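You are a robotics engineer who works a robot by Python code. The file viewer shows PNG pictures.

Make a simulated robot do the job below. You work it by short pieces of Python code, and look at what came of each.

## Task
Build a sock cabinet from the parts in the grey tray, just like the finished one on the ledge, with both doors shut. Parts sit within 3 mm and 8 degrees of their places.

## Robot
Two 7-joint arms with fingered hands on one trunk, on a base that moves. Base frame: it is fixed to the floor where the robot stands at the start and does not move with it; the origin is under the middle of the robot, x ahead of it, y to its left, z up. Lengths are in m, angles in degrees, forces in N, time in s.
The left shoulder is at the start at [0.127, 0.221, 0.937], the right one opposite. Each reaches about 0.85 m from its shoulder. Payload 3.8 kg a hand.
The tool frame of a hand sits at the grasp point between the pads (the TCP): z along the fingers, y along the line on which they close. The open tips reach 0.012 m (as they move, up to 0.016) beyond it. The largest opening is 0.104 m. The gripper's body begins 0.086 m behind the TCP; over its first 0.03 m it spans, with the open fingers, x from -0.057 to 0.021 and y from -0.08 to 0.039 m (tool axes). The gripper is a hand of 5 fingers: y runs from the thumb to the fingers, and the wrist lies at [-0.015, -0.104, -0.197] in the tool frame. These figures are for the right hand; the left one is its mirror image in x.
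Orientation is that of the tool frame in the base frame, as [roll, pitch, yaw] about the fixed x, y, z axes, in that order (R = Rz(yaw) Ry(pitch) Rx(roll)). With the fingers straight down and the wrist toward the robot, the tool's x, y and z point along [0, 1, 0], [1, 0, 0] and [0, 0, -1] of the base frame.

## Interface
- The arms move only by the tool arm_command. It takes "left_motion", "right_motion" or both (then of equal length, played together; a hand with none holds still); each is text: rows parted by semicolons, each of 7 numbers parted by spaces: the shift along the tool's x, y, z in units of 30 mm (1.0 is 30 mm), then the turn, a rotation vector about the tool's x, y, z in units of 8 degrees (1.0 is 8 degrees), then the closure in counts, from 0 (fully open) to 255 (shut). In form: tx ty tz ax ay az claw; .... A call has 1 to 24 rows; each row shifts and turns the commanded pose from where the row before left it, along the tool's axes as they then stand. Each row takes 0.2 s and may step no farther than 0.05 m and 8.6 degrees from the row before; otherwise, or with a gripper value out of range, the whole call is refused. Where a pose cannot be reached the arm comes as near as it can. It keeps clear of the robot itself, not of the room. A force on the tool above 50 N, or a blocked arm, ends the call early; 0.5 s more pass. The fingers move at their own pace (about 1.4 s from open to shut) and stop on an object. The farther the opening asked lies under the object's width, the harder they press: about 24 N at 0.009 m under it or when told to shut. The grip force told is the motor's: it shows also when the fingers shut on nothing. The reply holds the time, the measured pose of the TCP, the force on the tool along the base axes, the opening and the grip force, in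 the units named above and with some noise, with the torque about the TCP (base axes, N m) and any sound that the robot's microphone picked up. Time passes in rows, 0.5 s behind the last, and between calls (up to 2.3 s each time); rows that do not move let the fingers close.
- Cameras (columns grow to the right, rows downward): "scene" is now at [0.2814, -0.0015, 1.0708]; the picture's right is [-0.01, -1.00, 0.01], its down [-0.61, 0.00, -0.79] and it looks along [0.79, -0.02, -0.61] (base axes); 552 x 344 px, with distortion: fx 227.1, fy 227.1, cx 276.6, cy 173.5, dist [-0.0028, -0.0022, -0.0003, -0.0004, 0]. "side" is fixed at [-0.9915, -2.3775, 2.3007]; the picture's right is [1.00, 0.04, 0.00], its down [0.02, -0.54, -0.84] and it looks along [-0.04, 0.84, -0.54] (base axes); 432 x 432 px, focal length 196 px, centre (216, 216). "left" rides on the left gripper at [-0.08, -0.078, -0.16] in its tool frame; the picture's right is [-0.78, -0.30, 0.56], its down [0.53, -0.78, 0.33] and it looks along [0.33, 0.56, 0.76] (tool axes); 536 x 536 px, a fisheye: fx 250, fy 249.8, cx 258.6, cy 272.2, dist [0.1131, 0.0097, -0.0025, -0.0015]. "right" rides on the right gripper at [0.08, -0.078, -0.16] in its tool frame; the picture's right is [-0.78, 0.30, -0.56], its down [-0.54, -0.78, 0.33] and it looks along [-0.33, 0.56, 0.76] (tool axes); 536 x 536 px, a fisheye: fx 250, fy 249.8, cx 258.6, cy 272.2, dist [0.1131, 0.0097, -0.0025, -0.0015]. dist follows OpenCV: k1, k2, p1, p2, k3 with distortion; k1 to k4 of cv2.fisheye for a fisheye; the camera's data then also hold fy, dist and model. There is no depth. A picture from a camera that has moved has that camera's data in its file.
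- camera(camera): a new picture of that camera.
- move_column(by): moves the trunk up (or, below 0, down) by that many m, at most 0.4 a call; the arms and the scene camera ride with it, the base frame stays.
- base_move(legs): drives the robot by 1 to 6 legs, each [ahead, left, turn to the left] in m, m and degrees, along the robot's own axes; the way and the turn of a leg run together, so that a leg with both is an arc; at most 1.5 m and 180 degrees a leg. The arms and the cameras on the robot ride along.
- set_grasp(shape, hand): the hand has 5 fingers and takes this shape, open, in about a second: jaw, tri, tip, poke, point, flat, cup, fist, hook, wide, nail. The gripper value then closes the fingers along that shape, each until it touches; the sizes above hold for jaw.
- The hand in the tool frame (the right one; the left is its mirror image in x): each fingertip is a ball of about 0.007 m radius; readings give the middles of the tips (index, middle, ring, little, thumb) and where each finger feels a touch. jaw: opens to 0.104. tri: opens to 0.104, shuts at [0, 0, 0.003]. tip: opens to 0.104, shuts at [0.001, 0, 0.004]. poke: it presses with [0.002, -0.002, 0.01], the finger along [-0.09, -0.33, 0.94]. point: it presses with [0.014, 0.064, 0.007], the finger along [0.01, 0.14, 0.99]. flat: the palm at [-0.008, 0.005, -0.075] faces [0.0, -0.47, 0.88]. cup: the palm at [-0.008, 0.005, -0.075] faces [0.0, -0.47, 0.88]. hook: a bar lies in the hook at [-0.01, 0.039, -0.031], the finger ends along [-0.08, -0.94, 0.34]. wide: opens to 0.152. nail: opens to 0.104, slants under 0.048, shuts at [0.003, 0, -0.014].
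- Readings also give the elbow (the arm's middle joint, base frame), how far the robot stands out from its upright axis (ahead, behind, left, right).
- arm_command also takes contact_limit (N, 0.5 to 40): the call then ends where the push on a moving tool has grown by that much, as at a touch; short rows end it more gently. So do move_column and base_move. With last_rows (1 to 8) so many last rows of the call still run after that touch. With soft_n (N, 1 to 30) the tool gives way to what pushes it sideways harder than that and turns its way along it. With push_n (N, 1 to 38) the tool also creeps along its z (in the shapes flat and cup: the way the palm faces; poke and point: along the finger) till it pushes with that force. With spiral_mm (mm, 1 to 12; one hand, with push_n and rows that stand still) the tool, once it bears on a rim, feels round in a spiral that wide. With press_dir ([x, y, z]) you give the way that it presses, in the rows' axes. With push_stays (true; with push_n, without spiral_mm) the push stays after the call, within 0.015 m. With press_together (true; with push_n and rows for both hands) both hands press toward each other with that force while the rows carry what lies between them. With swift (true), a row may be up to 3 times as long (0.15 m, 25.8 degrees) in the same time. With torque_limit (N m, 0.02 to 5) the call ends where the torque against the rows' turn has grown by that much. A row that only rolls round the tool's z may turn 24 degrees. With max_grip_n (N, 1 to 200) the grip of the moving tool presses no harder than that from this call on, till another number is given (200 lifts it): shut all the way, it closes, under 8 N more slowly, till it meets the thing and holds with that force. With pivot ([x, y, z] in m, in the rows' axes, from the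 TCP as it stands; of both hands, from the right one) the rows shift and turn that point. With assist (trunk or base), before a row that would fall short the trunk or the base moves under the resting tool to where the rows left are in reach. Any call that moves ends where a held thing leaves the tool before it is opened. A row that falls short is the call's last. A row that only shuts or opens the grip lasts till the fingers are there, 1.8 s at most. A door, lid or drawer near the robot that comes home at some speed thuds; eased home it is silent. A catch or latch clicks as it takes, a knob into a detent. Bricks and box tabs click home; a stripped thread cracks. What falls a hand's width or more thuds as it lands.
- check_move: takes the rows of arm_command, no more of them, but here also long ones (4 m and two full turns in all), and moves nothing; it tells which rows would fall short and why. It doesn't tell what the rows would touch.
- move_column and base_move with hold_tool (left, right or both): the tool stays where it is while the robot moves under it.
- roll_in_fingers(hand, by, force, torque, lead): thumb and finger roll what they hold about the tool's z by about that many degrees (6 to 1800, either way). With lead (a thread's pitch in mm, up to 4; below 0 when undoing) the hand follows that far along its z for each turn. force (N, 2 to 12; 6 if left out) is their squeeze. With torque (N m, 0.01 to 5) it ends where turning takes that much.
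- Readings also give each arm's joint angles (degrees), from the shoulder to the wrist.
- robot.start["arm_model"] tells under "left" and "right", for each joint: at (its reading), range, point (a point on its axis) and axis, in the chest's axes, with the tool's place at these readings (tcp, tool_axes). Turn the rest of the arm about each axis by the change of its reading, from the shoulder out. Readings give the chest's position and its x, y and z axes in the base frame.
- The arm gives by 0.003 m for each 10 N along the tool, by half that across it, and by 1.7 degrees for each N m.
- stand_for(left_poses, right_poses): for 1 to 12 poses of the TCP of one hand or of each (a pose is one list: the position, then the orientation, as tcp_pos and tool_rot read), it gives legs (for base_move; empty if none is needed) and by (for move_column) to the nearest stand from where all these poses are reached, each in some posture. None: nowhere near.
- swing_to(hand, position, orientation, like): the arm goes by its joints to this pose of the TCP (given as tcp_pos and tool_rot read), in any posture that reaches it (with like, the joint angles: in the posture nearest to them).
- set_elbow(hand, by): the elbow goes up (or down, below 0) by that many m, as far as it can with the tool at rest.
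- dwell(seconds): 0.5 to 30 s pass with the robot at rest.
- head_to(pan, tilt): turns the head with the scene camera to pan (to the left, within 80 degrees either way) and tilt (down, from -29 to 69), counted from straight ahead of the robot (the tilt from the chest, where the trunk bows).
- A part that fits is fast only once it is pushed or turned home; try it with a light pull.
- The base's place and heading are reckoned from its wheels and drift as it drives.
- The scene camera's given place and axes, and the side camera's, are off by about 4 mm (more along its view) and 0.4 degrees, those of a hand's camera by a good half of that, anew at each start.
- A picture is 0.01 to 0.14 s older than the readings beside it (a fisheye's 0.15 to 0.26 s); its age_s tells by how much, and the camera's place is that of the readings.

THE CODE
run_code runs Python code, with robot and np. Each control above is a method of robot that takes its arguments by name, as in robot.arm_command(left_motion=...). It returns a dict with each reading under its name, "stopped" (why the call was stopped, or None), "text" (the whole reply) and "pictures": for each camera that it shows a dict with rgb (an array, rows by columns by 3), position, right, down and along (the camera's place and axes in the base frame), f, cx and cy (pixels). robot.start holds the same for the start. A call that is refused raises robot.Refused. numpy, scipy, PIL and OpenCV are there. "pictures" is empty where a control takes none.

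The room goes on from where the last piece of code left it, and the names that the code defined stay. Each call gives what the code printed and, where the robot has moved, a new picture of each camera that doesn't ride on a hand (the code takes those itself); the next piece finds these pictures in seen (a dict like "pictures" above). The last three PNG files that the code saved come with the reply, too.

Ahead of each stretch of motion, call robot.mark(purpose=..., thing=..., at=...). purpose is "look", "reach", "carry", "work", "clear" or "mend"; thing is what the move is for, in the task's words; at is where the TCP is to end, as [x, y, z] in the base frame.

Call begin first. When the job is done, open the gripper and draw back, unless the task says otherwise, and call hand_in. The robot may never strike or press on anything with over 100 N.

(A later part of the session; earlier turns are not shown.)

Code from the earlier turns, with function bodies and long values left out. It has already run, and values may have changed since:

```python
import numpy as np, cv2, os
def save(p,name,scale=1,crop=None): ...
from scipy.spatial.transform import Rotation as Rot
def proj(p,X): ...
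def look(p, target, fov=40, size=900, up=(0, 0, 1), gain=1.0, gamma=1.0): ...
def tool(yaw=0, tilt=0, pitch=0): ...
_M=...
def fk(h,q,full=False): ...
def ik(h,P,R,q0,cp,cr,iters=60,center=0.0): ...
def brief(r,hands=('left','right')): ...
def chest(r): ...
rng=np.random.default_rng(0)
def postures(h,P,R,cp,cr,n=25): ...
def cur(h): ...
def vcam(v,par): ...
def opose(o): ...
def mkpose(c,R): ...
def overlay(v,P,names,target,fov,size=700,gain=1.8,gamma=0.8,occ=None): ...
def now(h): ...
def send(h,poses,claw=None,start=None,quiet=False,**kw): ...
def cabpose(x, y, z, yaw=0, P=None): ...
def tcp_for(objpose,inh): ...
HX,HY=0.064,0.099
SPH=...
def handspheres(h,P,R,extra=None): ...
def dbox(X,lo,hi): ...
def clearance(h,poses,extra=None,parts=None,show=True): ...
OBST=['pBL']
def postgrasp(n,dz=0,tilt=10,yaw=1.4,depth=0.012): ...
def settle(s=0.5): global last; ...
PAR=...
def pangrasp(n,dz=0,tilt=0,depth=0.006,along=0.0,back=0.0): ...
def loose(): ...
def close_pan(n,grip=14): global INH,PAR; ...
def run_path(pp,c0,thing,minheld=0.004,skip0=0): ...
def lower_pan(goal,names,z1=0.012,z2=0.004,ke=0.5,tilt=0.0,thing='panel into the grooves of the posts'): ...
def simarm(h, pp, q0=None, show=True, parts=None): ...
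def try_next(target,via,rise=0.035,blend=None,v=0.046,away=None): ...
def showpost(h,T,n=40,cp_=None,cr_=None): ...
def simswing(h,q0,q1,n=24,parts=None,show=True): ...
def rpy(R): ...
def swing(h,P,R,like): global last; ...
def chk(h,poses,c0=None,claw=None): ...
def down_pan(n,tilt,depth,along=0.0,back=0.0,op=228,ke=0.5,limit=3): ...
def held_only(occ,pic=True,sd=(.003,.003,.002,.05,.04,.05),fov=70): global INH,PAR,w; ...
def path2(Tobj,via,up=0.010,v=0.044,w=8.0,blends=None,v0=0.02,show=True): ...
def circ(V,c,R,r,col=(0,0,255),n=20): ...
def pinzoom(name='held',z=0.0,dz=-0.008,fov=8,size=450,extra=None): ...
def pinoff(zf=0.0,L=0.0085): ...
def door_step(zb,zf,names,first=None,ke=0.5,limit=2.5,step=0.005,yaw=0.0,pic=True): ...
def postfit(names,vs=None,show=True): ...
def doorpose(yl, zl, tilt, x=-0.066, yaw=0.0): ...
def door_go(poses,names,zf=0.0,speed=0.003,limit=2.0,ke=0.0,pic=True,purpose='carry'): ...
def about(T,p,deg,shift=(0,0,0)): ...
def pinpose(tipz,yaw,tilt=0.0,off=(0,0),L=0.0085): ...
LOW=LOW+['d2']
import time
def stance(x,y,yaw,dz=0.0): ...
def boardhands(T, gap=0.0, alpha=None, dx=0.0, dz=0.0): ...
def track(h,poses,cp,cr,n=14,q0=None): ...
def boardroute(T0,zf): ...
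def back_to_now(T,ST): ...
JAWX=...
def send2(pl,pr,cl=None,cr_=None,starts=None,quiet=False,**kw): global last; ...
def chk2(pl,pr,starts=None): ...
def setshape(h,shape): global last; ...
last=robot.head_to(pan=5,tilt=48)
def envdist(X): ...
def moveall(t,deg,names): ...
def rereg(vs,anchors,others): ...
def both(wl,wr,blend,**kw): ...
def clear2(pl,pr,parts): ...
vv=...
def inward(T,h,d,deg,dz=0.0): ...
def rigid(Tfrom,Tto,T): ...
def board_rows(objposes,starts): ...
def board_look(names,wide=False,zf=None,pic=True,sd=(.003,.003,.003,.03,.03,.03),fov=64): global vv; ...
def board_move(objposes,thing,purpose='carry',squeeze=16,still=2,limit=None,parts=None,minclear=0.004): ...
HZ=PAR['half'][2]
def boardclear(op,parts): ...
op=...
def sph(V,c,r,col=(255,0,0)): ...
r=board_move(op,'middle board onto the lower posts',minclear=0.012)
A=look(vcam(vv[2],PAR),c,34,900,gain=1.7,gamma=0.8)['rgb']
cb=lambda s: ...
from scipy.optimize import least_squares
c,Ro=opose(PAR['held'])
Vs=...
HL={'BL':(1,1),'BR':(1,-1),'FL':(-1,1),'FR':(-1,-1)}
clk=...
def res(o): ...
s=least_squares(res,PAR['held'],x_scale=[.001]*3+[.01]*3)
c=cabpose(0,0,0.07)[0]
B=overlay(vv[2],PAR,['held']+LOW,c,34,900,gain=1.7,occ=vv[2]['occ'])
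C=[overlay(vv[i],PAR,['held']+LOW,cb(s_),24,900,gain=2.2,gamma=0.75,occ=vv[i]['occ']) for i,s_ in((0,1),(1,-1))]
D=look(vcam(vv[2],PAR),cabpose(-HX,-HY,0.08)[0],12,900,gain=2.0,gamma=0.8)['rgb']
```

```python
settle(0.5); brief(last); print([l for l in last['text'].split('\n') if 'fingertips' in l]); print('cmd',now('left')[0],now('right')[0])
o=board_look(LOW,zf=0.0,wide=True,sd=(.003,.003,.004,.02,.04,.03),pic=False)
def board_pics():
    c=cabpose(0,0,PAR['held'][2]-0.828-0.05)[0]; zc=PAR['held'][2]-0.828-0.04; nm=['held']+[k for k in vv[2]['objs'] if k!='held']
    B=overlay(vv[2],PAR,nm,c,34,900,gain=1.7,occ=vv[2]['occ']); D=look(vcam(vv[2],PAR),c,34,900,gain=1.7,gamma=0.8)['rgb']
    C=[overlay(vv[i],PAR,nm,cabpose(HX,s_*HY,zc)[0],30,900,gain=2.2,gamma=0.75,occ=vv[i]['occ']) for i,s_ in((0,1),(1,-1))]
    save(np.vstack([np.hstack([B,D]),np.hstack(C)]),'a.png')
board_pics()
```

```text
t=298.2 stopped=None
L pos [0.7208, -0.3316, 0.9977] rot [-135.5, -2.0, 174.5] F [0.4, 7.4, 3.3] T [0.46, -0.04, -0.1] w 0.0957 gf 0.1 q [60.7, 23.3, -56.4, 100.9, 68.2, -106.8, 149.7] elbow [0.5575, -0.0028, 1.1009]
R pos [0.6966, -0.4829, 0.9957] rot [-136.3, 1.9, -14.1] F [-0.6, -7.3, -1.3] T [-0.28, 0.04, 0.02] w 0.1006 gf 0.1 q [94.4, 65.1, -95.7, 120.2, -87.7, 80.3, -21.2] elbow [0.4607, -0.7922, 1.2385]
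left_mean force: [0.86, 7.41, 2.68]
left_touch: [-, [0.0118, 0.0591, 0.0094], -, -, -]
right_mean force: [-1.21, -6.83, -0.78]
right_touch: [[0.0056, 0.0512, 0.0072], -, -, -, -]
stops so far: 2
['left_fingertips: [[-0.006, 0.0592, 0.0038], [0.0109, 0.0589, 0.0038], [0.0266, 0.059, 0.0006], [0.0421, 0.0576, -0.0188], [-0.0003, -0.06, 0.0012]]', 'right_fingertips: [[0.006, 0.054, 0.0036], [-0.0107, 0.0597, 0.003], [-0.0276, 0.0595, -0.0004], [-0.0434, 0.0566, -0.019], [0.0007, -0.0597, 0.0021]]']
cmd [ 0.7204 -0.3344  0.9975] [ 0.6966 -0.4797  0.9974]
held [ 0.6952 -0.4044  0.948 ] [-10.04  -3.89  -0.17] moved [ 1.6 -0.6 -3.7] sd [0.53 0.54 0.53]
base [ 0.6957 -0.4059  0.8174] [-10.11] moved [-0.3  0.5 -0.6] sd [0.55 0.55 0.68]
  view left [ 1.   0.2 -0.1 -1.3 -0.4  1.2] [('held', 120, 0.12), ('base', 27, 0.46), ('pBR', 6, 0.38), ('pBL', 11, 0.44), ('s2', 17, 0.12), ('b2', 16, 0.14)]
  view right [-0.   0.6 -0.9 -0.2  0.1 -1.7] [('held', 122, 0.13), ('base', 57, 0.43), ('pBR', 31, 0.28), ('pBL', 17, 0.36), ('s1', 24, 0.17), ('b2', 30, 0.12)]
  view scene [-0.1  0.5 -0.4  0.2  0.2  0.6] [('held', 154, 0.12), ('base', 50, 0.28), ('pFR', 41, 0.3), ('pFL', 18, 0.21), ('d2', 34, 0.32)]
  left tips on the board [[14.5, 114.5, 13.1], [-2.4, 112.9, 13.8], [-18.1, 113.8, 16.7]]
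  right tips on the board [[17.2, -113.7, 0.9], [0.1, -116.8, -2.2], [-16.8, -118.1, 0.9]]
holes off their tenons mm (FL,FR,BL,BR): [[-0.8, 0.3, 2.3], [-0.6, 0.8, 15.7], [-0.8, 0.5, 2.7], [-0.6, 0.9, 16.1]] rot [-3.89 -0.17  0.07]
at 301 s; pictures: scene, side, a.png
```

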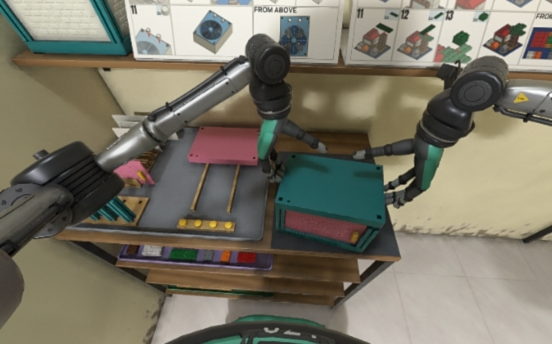

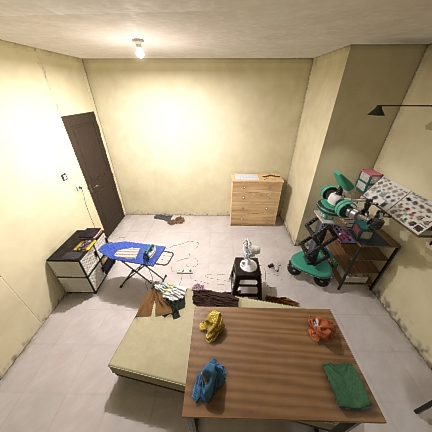

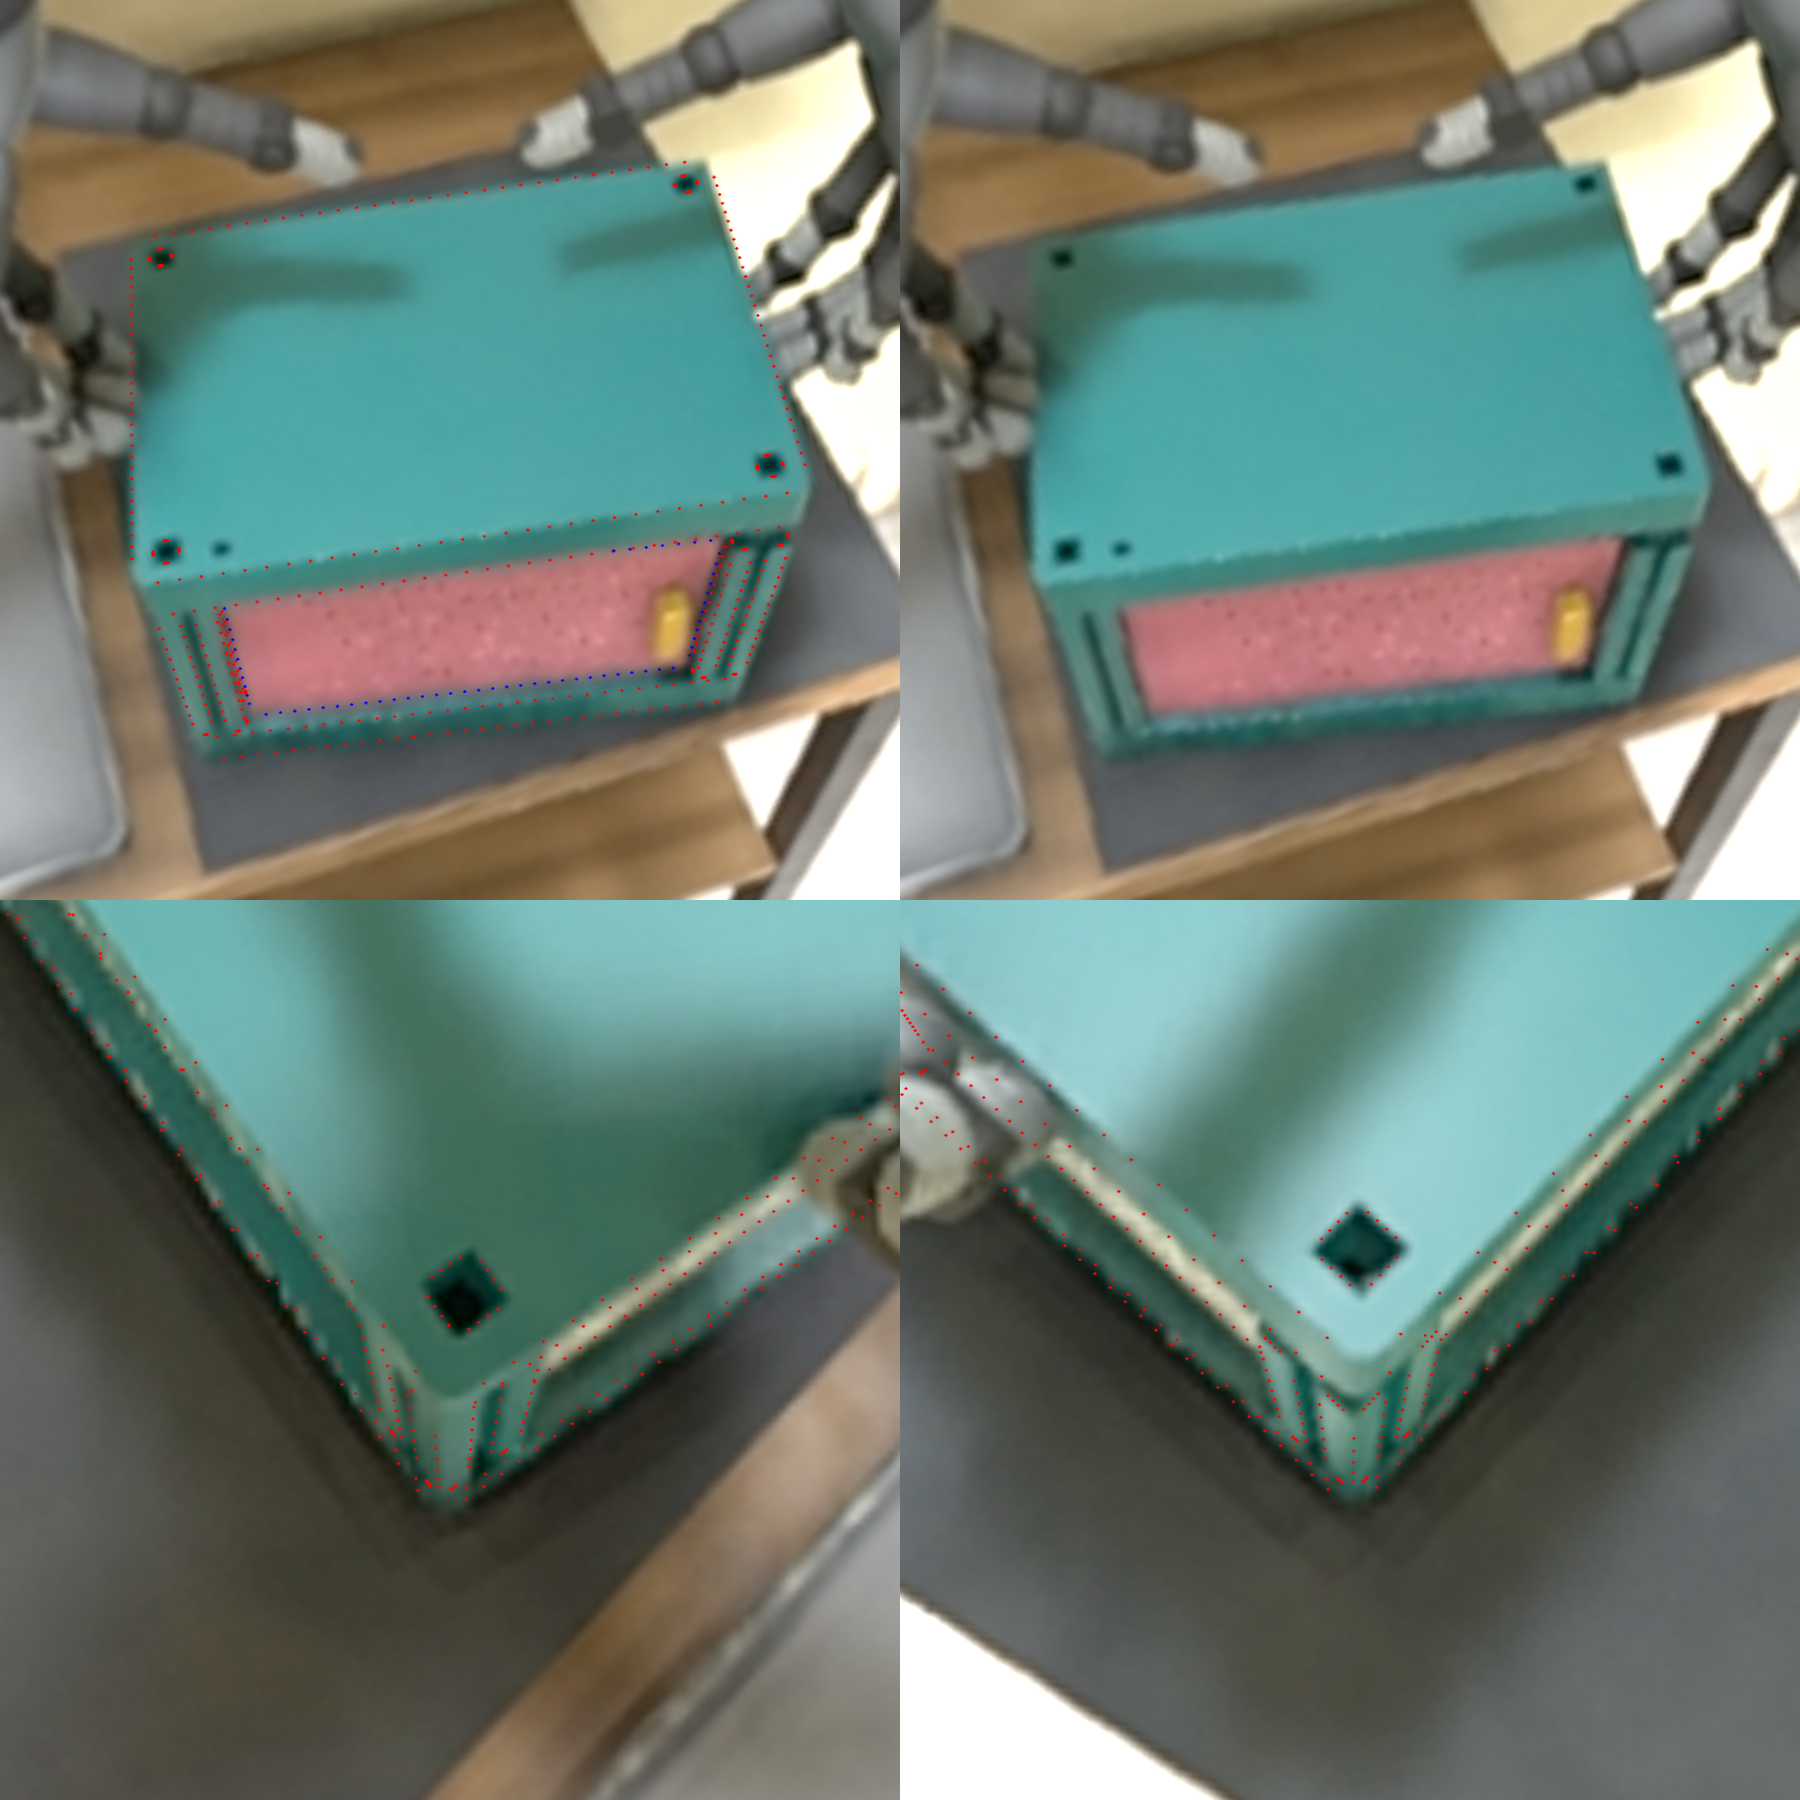

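```python
cR=now('right'); Rb=cabpose(0,0,0)[1]
pp=[(cR[0]+Rb@np.array([0.0006*min(1,k/2),-0.0008*k/8,-0.002*k]),cR[1]) for k in range(1,9)]
robot.mark(purpose='mend',thing='right end of the middle board onto its posts',at=pp[-1][0].tolist())
r=send('right',pp+[pp[-1]]*2,0,start=cR,contact_limit=4,quiet=True)
if r['stopped']: settle(0.5)
brief(last)
dz=cur('right')[0][2]-0.9957; print('right hand went',dz)
c,Ro=opose(PAR['held']); piv=c+Ro@[0,0.108,-HZ]; Q=Rot.from_rotvec(Ro[:,0]*(-dz/0.22)).as_matrix(); PAR['held']=mkpose(piv+Q@(c-piv),Q@Ro)
o=board_look(LOW,zf=0.0,wide=True,sd=(.002,.002,.003,.02,.03,.02),pic=False); board_pics()
```

```text
t=305.3 stopped=None
L pos [0.7208, -0.3315, 0.9966] rot [-135.4, -2.0, 174.5] F [0.8, 5.4, 1.2] T [0.36, -0.06, -0.11] w 0.0955 gf 0.1 q [60.6, 23.3, -56.4, 100.9, 68.2, -106.6, 149.7] elbow [0.5575, -0.0028, 1.1009]
R pos [0.6966, -0.4847, 0.98] rot [-136.3, 2.0, -14.1] F [0.0, -7.0, -0.5] T [-0.28, 0.07, 0.0] w 0.1015 gf 0.0 q [92.7, 65.0, -96.6, 119.7, -89.4, 78.6, -21.6] elbow [0.4668, -0.7906, 1.2315]
left_mean force: [1.46, 6.07, 1.82]
left_touch: [-, [0.0135, 0.0598, 0.0105], -, -, -]
right_mean force: [-0.82, -6.53, -0.23]
right_touch: [[0.006, 0.051, 0.0072], -, -, -, -]
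right joints allow a turn about the tool's z of: [230.0, -100.0]
stops so far: 2
right hand went -0.015700000000000047
held [ 0.6951 -0.4047  0.9401] [-9.74  0.27 -0.17] moved [ 0.1  0.7 -0.2] sd [0.52 0.53 0.53]
base [ 0.6956 -0.4055  0.8166] [-10.08] moved [-0.1  0.4 -0.8] sd [0.54 0.54 0.72]
  view left [ 1.1  0.9 -0.4 -1.4 -0.   1. ] [('held', 111, 0.14), ('base', 27, 0.42), ('pBR', 5, 0.65), ('pBL', 15, 0.1), ('s2', 18, 0.06), ('b2', 8, 0.11)]
  view right [-0.4  0.8 -0.7 -0.5 -0.3 -1.7] [('held', 131, 0.15), ('base', 50, 0.56), ('pBR', 22, 0.26), ('pBL', 13, 0.19), ('s1', 21, 0.17), ('b2', 28, 0.09)]
  view scene [-0.2  0.7 -0.  -0.1  0.1  0.8] [('held', 155, 0.15), ('base', 52, 0.32), ('pFR', 22, 0.26), ('pFL', 19, 0.19), ('d2', 27, 0.42)]
  left tips on the board [[15.0, 114.7, 12.0], [-1.9, 113.3, 12.9], [-17.6, 114.5, 15.7]]
  right tips on the board [[17.1, -114.5, 1.0], [0.1, -116.3, -1.8], [-17.0, -118.7, 1.4]]
holes off their tenons mm (FL,FR,BL,BR): [[-1.1, 0.4, 2.4], [0.0, 0.4, 1.5], [-1.1, 1.1, 2.8], [0.0, 1.1, 1.9]] rot [ 0.27 -0.17  0.33]
at 307 s; pictures: scene, side, a.png
```

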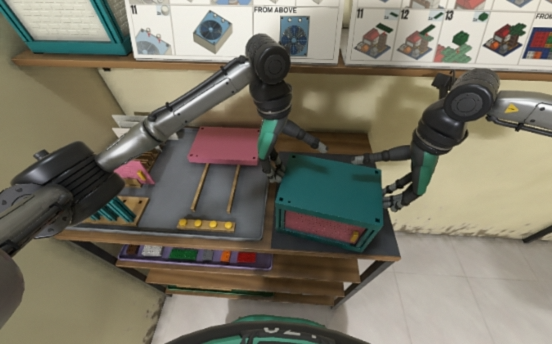

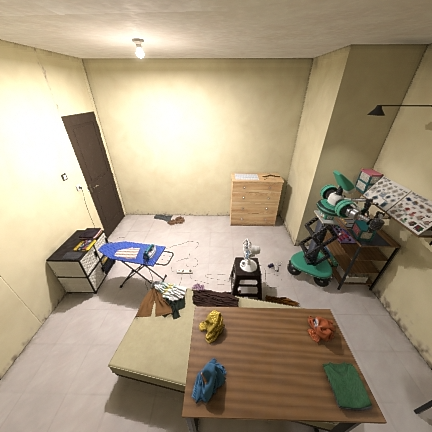

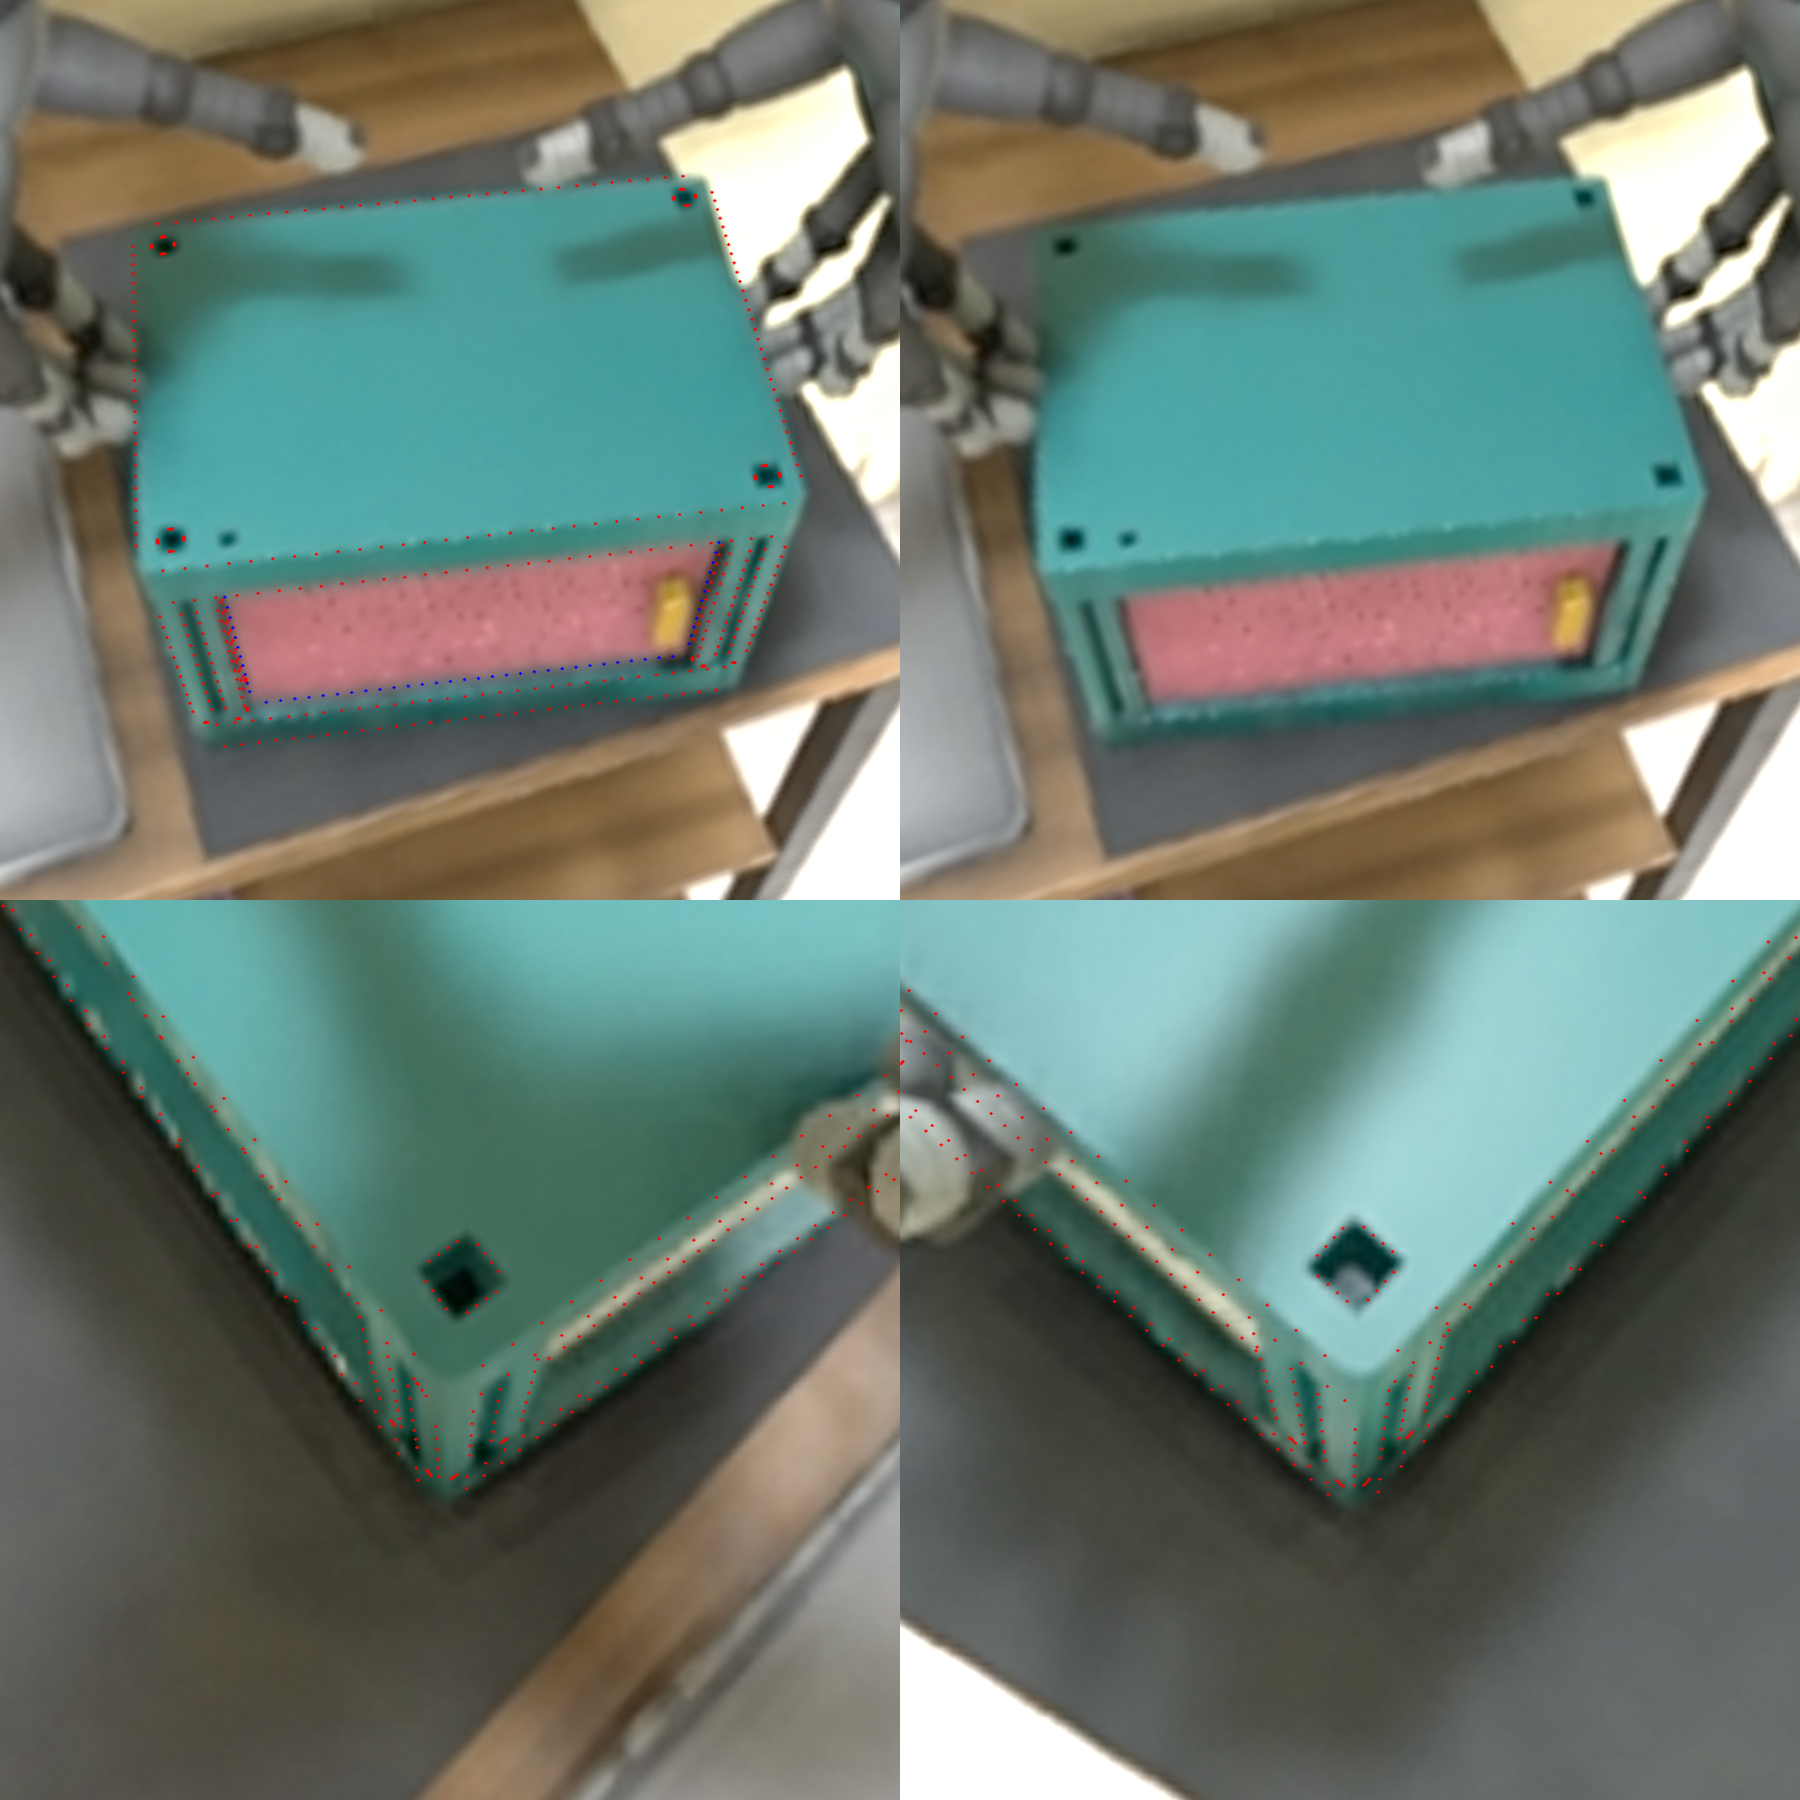

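```python
ZF=0.1215
def inh_of(T,obj): return (T[1].T@(obj[0]-T[0]),T[1].T@obj[1])
tasks={}
for n,tl in (('r00',12),('r03',24)):
    T=postgrasp(n,0,tl,np.degrees(PAR[n][3])); tasks['grasp '+n]=T
for nm,(x,y),tl in (('BL',(HX,HY),12),('BR',(HX,-HY),12),('FL',(-HX,HY),24),('FR',(-HX,-HY),12)):
    c,R=cabpose(x,y,ZF+0.088+0.02); tasks['post '+nm]=(c,R@tool(0,tl))
for n,tl,dp,al,goal in (('b1',51,0.012,0,(HX,0,0)),('s4',50,0.012,0,(0,-HY,-90)),('s3',40,0.011,0,(0,HY,-90)),('d1',12,0.009,0.03,(-0.066,0,0))):
    T=pangrasp(n,0,tl,dp,al); tasks['grasp '+n]=T; ih=inh_of(T,opose(PAR[n])); print(n,end=' '); clearance('left',[(T[0]+[0,0,0.036],T[1])],parts=[])
    for z in (0.116,0): tasks['%s z%d'%(n,z*1000)]=tcp_for(cabpose(goal[0],goal[1],ZF+z,goal[2]),ih)
for k,T in tasks.items():
    if not k.startswith('grasp'): print(k,T[0].round(3),end=' '); clearance('left',[T],parts=[])
sts=[(0.288,-0.3165,0.2,0),(0.288,-0.3165,0.2,0.1),(0.24,-0.33,-18,0),(0.24,-0.33,-18,0.08),(0.26,-0.40,-10,0.04)]
print(' '*12,sts)
for k,T in tasks.items():
    row=[]
    for st in sts:
        ps=postures('left',*T,*stance(*st),8); row.append('%3.0f(%.2f)'%(ps[0][0],ps[0][2][3][2]) if ps else '   ---   ')
    print('%-12s'%k,'  '.join(row))
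```

```text
b1 clear mm: ledge 0 (row 0, s0), model 13 (row 0, s0), back 46 (row 0, s8)
s4 clear mm: ledge 1 (row 0, s0), model 18 (row 0, s0), back 78 (row 0, s8)
s3 clear mm: ledge 1 (row 0, s0), model 20 (row 0, s0), back 110 (row 0, s8)
d1 clear mm: wall 53 (row 0, s9), ledge 91 (row 0, s4), model 110 (row 0, s4)
post BL [ 0.776 -0.319  1.057] clear mm: ledge 18 (row 0, s8), other 51 (row 0, s11), poster 65 (row 0, s4)
post BR [ 0.741 -0.514  1.057] clear mm: other -64 (row 0, s1), ledge 59 (row 0, s8), poster 101 (row 0, s4)
post FL [ 0.65  -0.297  1.057] clear mm: other 107 (row 0, s11), ledge 145 (row 0, s8), poster 175 (row 0, s3)
post FR [ 0.615 -0.492  1.057] clear mm: other -23 (row 0, s7), ledge 184 (row 0, s8), poster 209 (row 0, s4)
b1 z116 [ 0.758 -0.419  1.155] clear mm: other -21 (row 0, s2), ledge 62 (row 0, s7), poster 72 (row 0, s7)
b1 z0 [ 0.758 -0.419  1.039] clear mm: other -58 (row 0, s1), ledge 53 (row 0, s9), poster 162 (row 0, s0)
s4 z116 [ 0.676 -0.503  1.154] clear mm: other -21 (row 0, s8), ledge 206 (row 0, s9), poster 207 (row 0, s10)
s4 z0 [ 0.676 -0.503  1.038] clear mm: other -27 (row 0, s9), ledge 190 (row 0, s9), poster 222 (row 0, s0)
s3 z116 [ 0.711 -0.308  1.155] clear mm: other 137 (row 0, s8), ledge 157 (row 0, s9), poster 167 (row 0, s9)
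s3 z0 [ 0.711 -0.308  1.039] clear mm: other 109 (row 0, s8), ledge 134 (row 0, s9), poster 153 (row 0, s1)
d1 z116 [ 0.636 -0.365  1.158] clear mm: other 85 (row 0, s7), ledge 173 (row 0, s8), poster 182 (row 0, s8)
d1 z0 [ 0.636 -0.365  1.042] clear mm: other 72 (row 0, s7), ledge 160 (row 0, s8), poster 179 (row 0, s4)
             [(0.288, -0.3165, 0.2, 0), (0.288, -0.3165, 0.2, 0.1), (0.24, -0.33, -18, 0), (0.24, -0.33, -18, 0.08), (0.26, -0.4, -10, 0.04)]
grasp r00     12(1.00)   24(1.06)   14(1.00)   23(1.08)   28(1.01)
grasp r03     27(1.00)   36(1.14)   31(1.00)   39(1.07)   43(1.05)
post BL       37(1.34)   31(1.29)   23(1.23)   31(1.31)   26(1.28)
post BR        9(1.25)    9(1.25)   30(1.31)   32(1.34)   33(1.34)
post FL       17(1.35)   13(1.05)    9(1.34)   11(1.32)    3(1.42)
post FR       11(1.33)   11(1.31)   22(1.34)   28(1.40)   22(1.35)
grasp b1      50(1.10)     ---      54(1.04)   35(1.15)   26(1.14)
b1 z116        3(1.34)     ---       8(1.37)   13(1.42)   14(1.41)
b1 z0          2(1.26)    0(1.17)    5(1.04)    9(1.10)   10(1.04)
grasp s4      55(1.13)   42(1.14)   58(1.16)   29(1.21)   47(1.16)
s4 z116       26(1.16)   26(1.33)   18(1.20)   17(1.24)   10(1.13)
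s4 z0         26(1.20)   33(1.12)   18(1.19)   23(1.19)   13(1.21)
grasp s3      58(1.17)   59(1.21)   63(1.20)   65(1.17)   60(1.18)
s3 z116       16(1.13)   14(1.14)   10(1.22)    8(1.50)    9(1.49)
s3 z0         14(1.02)   20(1.25)    8(1.02)   13(1.41)   11(1.37)
grasp d1      47(1.04)   58(1.29)   41(1.00)   54(1.09)   58(1.09)
d1 z116       26(1.41)   21(1.44)   18(1.39)   14(1.40)    8(1.37)
d1 z0          0(0.98)   24(1.36)   13(1.30)   15(1.34)    6(1.27)
at 307 s; pictures: none, as the robot has not moved
```

```python
cp,cr=chest(last); qn=np.array(last['right_joint angles'],float)
CP=np.array([0.08,-0.078,-0.16]); CA=np.array([-0.33,0.56,0.76]); CA/=np.linalg.norm(CA)
Lx=[handspheres('left',*T) for k,T in tasks.items() if not k.startswith('grasp')]; LX=np.vstack([a for a,_ in Lx]); LR=np.concatenate([b for _,b in Lx])
tg=np.array([cabpose(sx*HX,sy*HY,z)[0] for sx in(-1,1) for sy in(-1,1) for z in(ZF,ZF+0.1,ZF+0.2)])
res_=[]
for cx in (-0.10,-0.04,0.02,0.08):
  for cy in (-0.30,-0.34):
    for cz in (0.26,0.29):
      C=cabpose(cx,cy,cz)[0]
      for al in (55,70,85,100):
        for yw in (-125,-100,-75,-50):
          for tl in (-30,0,30):
            R=tool(yw,tl,-al); P=C-R@CP; d=tg-C; dist=np.linalg.norm(d,axis=1); ang=np.degrees(np.arccos((d/dist[:,None])@(R@CA))).max()
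            if ang>56: continue
            X,rr=handspheres('right',P,R,JAWX); keep=np.ones(len(X),bool); keep[[11,12]]=False
            u=d/dist[:,None]; t=np.clip((X[keep]-C)@u.T,0,None); occ=(np.linalg.norm((X[keep]-C)[:,None]-t[...,None]*u[None],axis=2)-rr[keep,None]).min()
            oth=(np.linalg.norm(X[:,None]-LX[None],axis=2)-rr[:,None]-LR[None]).min(); env=min((g-rr).min() for g in envdist(X).values())
            cabd=(dbox((X-cabpose(0,0,0)[0])@cabpose(0,0,0)[1],[-.075,-.11,0],[.075,.11,0.35])-rr).min()
            if occ<0.004 or oth<0.04 or env<0.025 or cabd<0.035: continue
            q,e,m,pts=ik('right',P,R,qn,cp,cr,iters=30)
            if e<1e-3 and m>12: res_.append((np.abs(q-qn).max(),(cx,cy,cz),(yw,tl,al),round(ang),round(occ*1000),round(oth*1000),round(env*1000),round(cabd*1000),round(m),q.round(0),P.round(3)))
res_.sort(key=lambda t:t[0])
print(len(res_))
for r_ in res_[:14]: print(round(r_[0]),*r_[1:])
```

```text
2
113 (-0.04, -0.34, 0.26) (-100, 30, 100) 53 12 51 115 37 16 [ 101.  116. -131.  125.  -33.   46. -135.] [ 0.582 -0.557  1.005]
121 (0.02, -0.34, 0.29) (-75, 30, 100) 55 19 62 147 58 29 [  91.  102. -114.  110.  -27.   73. -143.] [ 0.568 -0.59   1.035]
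at 307 s; pictures: none, as the robot has not moved
```

```python
tg=np.array([cabpose(sx*HX,sy*HY,z)[0] for sx in(-1,1) for sy in(-1,1) for z in(ZF,ZF+0.1)]+[cabpose(0,0,ZF+0.2)[0]])
cb0,Rb0=cabpose(0,0,0); lim=_M['right'][5]; res_=[]; t0=time.time()
for it in range(60000):
    q=np.clip(qn+rng.uniform(-1,1,7)*[50,50,50,40,80,70,80],lim[:,0]+15,lim[:,1]-15); p,r=fk('right',q); P,R=cp+cr@p,cr@r; C=P+R@CP; Cl=Rb0.T@(C-cb0)
    if not(0.235<Cl[2]<0.33 and 0.24<np.hypot(Cl[0],Cl[1])<0.40 and Cl[1]<-0.12): continue
    d=tg-C; dist=np.linalg.norm(d,axis=1); u=d/dist[:,None]; ang=np.degrees(np.arccos(u@(R@CA))).max()
    if ang>57: continue
    X,rr=handspheres('right',P,R,JAWX); keep=np.ones(len(X),bool); keep[[11,12]]=False
    t=np.clip((X[keep]-C)@u.T,0,None); occ=(np.linalg.norm((X[keep]-C)[:,None]-t[...,None]*u[None],axis=2)-rr[keep,None]).min()
    oth=(np.linalg.norm(X[:,None]-LX[None],axis=2)-rr[:,None]-LR[None]).min(); env=min((g-rr).min() for g in envdist(X).values()); cabd=(dbox((X-cb0)@Rb0,[-.075,-.11,0],[.075,.11,0.35])-rr).min()
    if occ<0.0 or oth<0.035 or env<0.025 or cabd<0.035: continue
    res_.append((np.abs(q-qn).max(),Cl.round(2),round(ang),round(occ*1000),round(oth*1000),round(env*1000),round(cabd*1000),q.round(0),P.round(3),np.round(rpy(R))))
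res_.sort(key=lambda t:t[0]); print(len(res_),time.time()-t0)
for r_ in res_[:16]: print(round(r_[0]),*r_[1:])
```

```text
7 18.03290367126465
57 [ 0.17 -0.32  0.3 ] 55 2 42 25 86 [ 103.   77. -109.   90.  -56.   91.  -78.] [ 0.691 -0.641  1.022] [-113.   16.    2.]
60 [-0.06 -0.39  0.29] 52 39 36 94 92 [ 116.  113. -110.  122.  -48.   36.   39.] [ 0.744 -0.695  1.133] [-146.   72. -146.]
61 [-0.03 -0.38  0.25] 56 48 48 229 95 [ 57. 114. -76. 123. -29.  83. -57.] [ 0.524 -0.594  1.06 ] [-100.   46.  -21.]
65 [ 0.04 -0.37  0.3 ] 47 53 52 169 106 [ 132.  112. -132.  109.  -37.  100.  -86.] [ 0.554 -0.62   1.101] [-75.   8.  10.]
75 [-0.02 -0.39  0.29] 53 7 45 69 77 [ 125.  105. -124.  125.  -97.   35.   53.] [ 0.78  -0.692  1.09 ] [-102.   44. -105.]
76 [ 0.05 -0.38  0.32] 37 5 37 146 96 [ 131.  112. -132.  110.  -45.   82.  -98.] [ 0.613 -0.621  1.073] [-84. -10.  -0.]
78 [ 0.1  -0.37  0.26] 53 53 49 113 142 [  91.   90. -105.   92.  -38.  100.  -99.] [ 0.59  -0.656  1.042] [-86.  15.  16.]
at 307 s; pictures: none, as the robot has not moved
```

```python
from scipy.optimize import minimize
SHUTX=np.array([[0,0,0,0.014],[0.025,0.008,-0.002,0.012],[0.042,0.012,-0.012,0.01],[-0.006,0.03,-0.02,0.012],[0.035,0.035,-0.028,0.014],[0,-0.025,-0.025,0.014]])
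def obs_eval(q):
    p,r=fk('right',q); P,R=cp+cr@p,cr@r; C=P+R@CP; Cl=Rb0.T@(C-cb0); d=tg-C; dist=np.linalg.norm(d,axis=1); u=d/dist[:,None]; ang=np.degrees(np.arccos(u@(R@CA))).max()
    X,rr=handspheres('right',P,R,SHUTX); keep=np.ones(len(X),bool); keep[[11,12]]=False
    t=np.clip((X[keep]-C)@u.T,0,None); occ=(np.linalg.norm((X[keep]-C)[:,None]-t[...,None]*u[None],axis=2)-rr[keep,None]).min()
    oth=(np.linalg.norm(X[:,None]-LX[None],axis=2)-rr[:,None]-LR[None]).min(); env=min((g-rr).min() for g in envdist(X).values()); cabd=(dbox((X-cb0)@Rb0,[-.075,-.11,0],[.075,.11,0.35])-rr).min()
    return dict(P=P,R=R,Cl=Cl,dist=dist.mean(),ang=ang,occ=occ,oth=oth,env=env,cabd=cabd,m=np.minimum(q-lim[:,0],lim[:,1]-q).min())
def cost(q):
    e=obs_eval(q); h=lambda x:max(0,x)
    return e['dist']*10+np.linalg.norm(q-qn)/120+h(e['ang']-54)*0.3+150*(h(0.004-e['occ'])+h(0.04-e['oth'])+h(0.03-e['env'])+h(0.04-e['cabd'])+h(0.245-e['Cl'][2]))+h(18-e['m'])*0.2
sol=[]
for r_ in res_:
    s=minimize(cost,r_[7],method='Nelder-Mead',options=dict(maxfev=1500,initial_simplex=np.vstack([r_[7],r_[7]+8*np.eye(7)]))); e=obs_eval(s.x); sol.append((s.fun,s.x,e))
sol.sort(key=lambda t:t[0])
for f_,q,e in sol: print(round(f_,2),q.round(0),e['Cl'].round(2),e['P'].round(3),np.round(rpy(e['R'])),{k:round(e[k],3) for k in('dist','ang','occ','oth','env','cabd','m')})
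```

```text
3.98 [ 121.  109. -128.  126.  -49.   79.  -93.] [ 0.01 -0.27  0.31] [ 0.547 -0.535  1.058] [-88.  -4.  14.] {'dist': np.float64(0.313), 'ang': np.float64(54.0), 'occ': np.float64(0.051), 'oth': np.float64(0.04), 'env': np.float64(0.174), 'cabd': np.float64(0.051), 'm': np.float64(18.0)}
4.09 [  98.   73. -110.   91.  -49.   90.  -66.] [ 0.16 -0.29  0.25] [ 0.673 -0.592  0.999] [-111.   30.   -3.] {'dist': np.float64(0.351), 'ang': np.float64(54.0), 'occ': np.float64(0.004), 'oth': np.float64(0.04), 'env': np.float64(0.051), 'cabd': np.float64(0.063), 'm': np.float64(24.68)}
4.11 [ 126.  108. -124.  126.  -51.   88.  -85.] [ 0.02 -0.27  0.35] [ 0.547 -0.551  1.082] [-95.  -1.  16.] {'dist': np.float64(0.33), 'ang': np.float64(54.0), 'occ': np.float64(0.053), 'oth': np.float64(0.04), 'env': np.float64(0.168), 'cabd': np.float64(0.061), 'm': np.float64(18.0)}
4.12 [ 101.  105. -105.  124.  -40.   87.  -48.] [ 0.01 -0.33  0.28] [ 0.556 -0.559  1.076] [-98.  37. -12.] {'dist': np.float64(0.353), 'ang': np.float64(53.997), 'occ': np.float64(0.05), 'oth': np.float64(0.04), 'env': np.float64(0.188), 'cabd': np.float64(0.061), 'm': np.float64(20.451)}
4.25 [ 80.  93. -90. 116. -55.  25.  80.] [-0.05 -0.3   0.25] [ 0.773 -0.631  1.023] [171.  44. 165.] {'dist': np.float64(0.321), 'ang': np.float64(53.972), 'occ': np.float64(0.028), 'oth': np.float64(0.04), 'env': np.float64(0.077), 'cabd': np.float64(0.053), 'm': np.float64(27.782)}
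4.27 [ 106.   86. -116.  104.  -53.   84.  -47.] [ 0.1  -0.35  0.25] [ 0.648 -0.613  0.991] [-119.   32.  -25.] {'dist': np.float64(0.38), 'ang': np.float64(53.899), 'occ': np.float64(0.004), 'oth': np.float64(0.042), 'env': np.float64(0.109), 'cabd': np.float64(0.088), 'm': np.float64(30.817)}
4.55 [ 122.   97. -128.  120.  -81.   28.   62.] [-0.02 -0.34  0.25] [ 0.789 -0.651  1.05 ] [-131.   57. -132.] {'dist': np.float64(0.361), 'ang': np.float64(54.0), 'occ': np.float64(0.015), 'oth': np.float64(0.04), 'env': np.float64(0.067), 'cabd': np.float64(0.06), 'm': np.float64(18.914)}
at 307 s; pictures: none, as the robot has not moved
```

```python
OBS=(sol[1][2]['P'],sol[1][2]['R']); QOBS=sol[1][1]
cL,cR=now('left'),now('right'); Rb=cabpose(0,0,0)[1]
steps=[(0.002,0),(0.005,0),(0.010,0.001),(0.017,0.006),(0.023,0.014),(0.026,0.020)]
pl=[(cL[0]+Rb@[-0.5*z,y,z],cL[1]) for y,z in steps]; pr=[(cR[0]+Rb@[0,-y,z],cR[1]) for y,z in steps]
print(chk2(pl,pr,(cL,cR))); clear2(pl,pr,OBST)
robot.mark(purpose='clear',thing='middle board',at=pl[-1][0].tolist())
r=send2(pl+[pl[-1]]*2,pr+[pr[-1]]*2,0,0,starts=(cL,cR))
o=board_look(LOW,zf=0.0,wide=True,sd=(.002,.002,.003,.02,.02,.02),pic=False); board_pics()
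```

```text
every row is in reach
left clear mm: ledge 18 (row 1, s11), s2 22 (row 0, s13), poster 26 (row 1, s11), pFL 34 (row 0, s14)
right clear mm: s1 10 (row 0, s13), pBR 29 (row 0, s13), pFR 29 (row 0, s14), b2 41 (row 0, s13)
t=311.2 stopped=None
L pos [0.7151, -0.3077, 1.0164] rot [-134.5, -2.0, 174.5] F [-0.2, 1.1, 0.5] T [0.02, 0.0, 0.05] w 0.0958 gf 0.1 q [65.9, 30.5, -59.8, 104.8, 76.3, -103.4, 151.0] elbow [0.5552, 0.028, 1.132]
R pos [0.6915, -0.5062, 0.9999] rot [-135.7, 2.1, -13.7] F [-0.8, -0.6, 0.1] T [0.03, -0.03, 0.0] w 0.1031 gf 0.0 q [94.3, 69.9, -95.0, 121.1, -86.9, 80.6, -25.3] elbow [0.4411, -0.8034, 1.2388]
left_mean force: [-0.47, -0.11, 0.11]
right_mean force: [0.2, -0.39, -0.23]
left joints allow a turn about the tool's z of: [110.0, -30.0]
right joints allow a turn about the tool's z of: [240.0, -110.0]
stops so far: 2
   left err mm [-0.1 -0.7 -1.1] deg [ 0.   -0.   -0.11]
   right err mm [-1.2  0.  -1.1] deg [0.14 0.22 0.1 ]
held [ 0.6951 -0.4047  0.9392] [-9.99  0.07  0.01] moved [ 0.   0.1 -0.9] sd [0.52 0.53 0.53]
base [ 0.6948 -0.4051  0.8168] [-10.01] moved [-0.8  0.4  0.3] sd [0.54 0.54 0.72]
  view left [ 0.7  0.3 -0.4 -0.   0.8 -0.8] [('held', 175, 0.1), ('base', 47, 0.31), ('pBR', 23, 0.8), ('pBL', 26, 0.11), ('pFL', 5, 0.51), ('s2', 22, 0.23)]
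  view right [-0.8 -0.2 -0.3 -0.1 -0.3  1.5] [('held', 150, 0.14), ('base', 71, 0.37), ('pBR', 28, 0.18), ('pFR', 3, 0.58), ('pBL', 17, 0.45), ('s1', 23, 0.19), ('b2', 9, 0.37)]
  view scene [-0.2  0.8  0.1 -0.8 -0.4  0.1] [('held', 176, 0.09), ('base', 50, 0.22), ('pFR', 25, 0.6), ('pFL', 30, 0.28), ('d2', 26, 0.54)]
  left tips on the board [[4.9, 137.3, 32.2], [-11.9, 135.8, 33.0], [-27.7, 136.9, 35.7]]
  right tips on the board [[16.3, -139.5, 18.9], [0.1, -138.5, 17.6], [-16.9, -141.1, 20.7]]
holes off their tenons mm (FL,FR,BL,BR): [[0.2, 0.5, 1.1], [0.3, 0.5, 0.8], [0.2, 0.5, 1.0], [0.3, 0.5, 0.8]] rot [0.07 0.01 0.03]
at 313 s; pictures: scene, side, a.png
```

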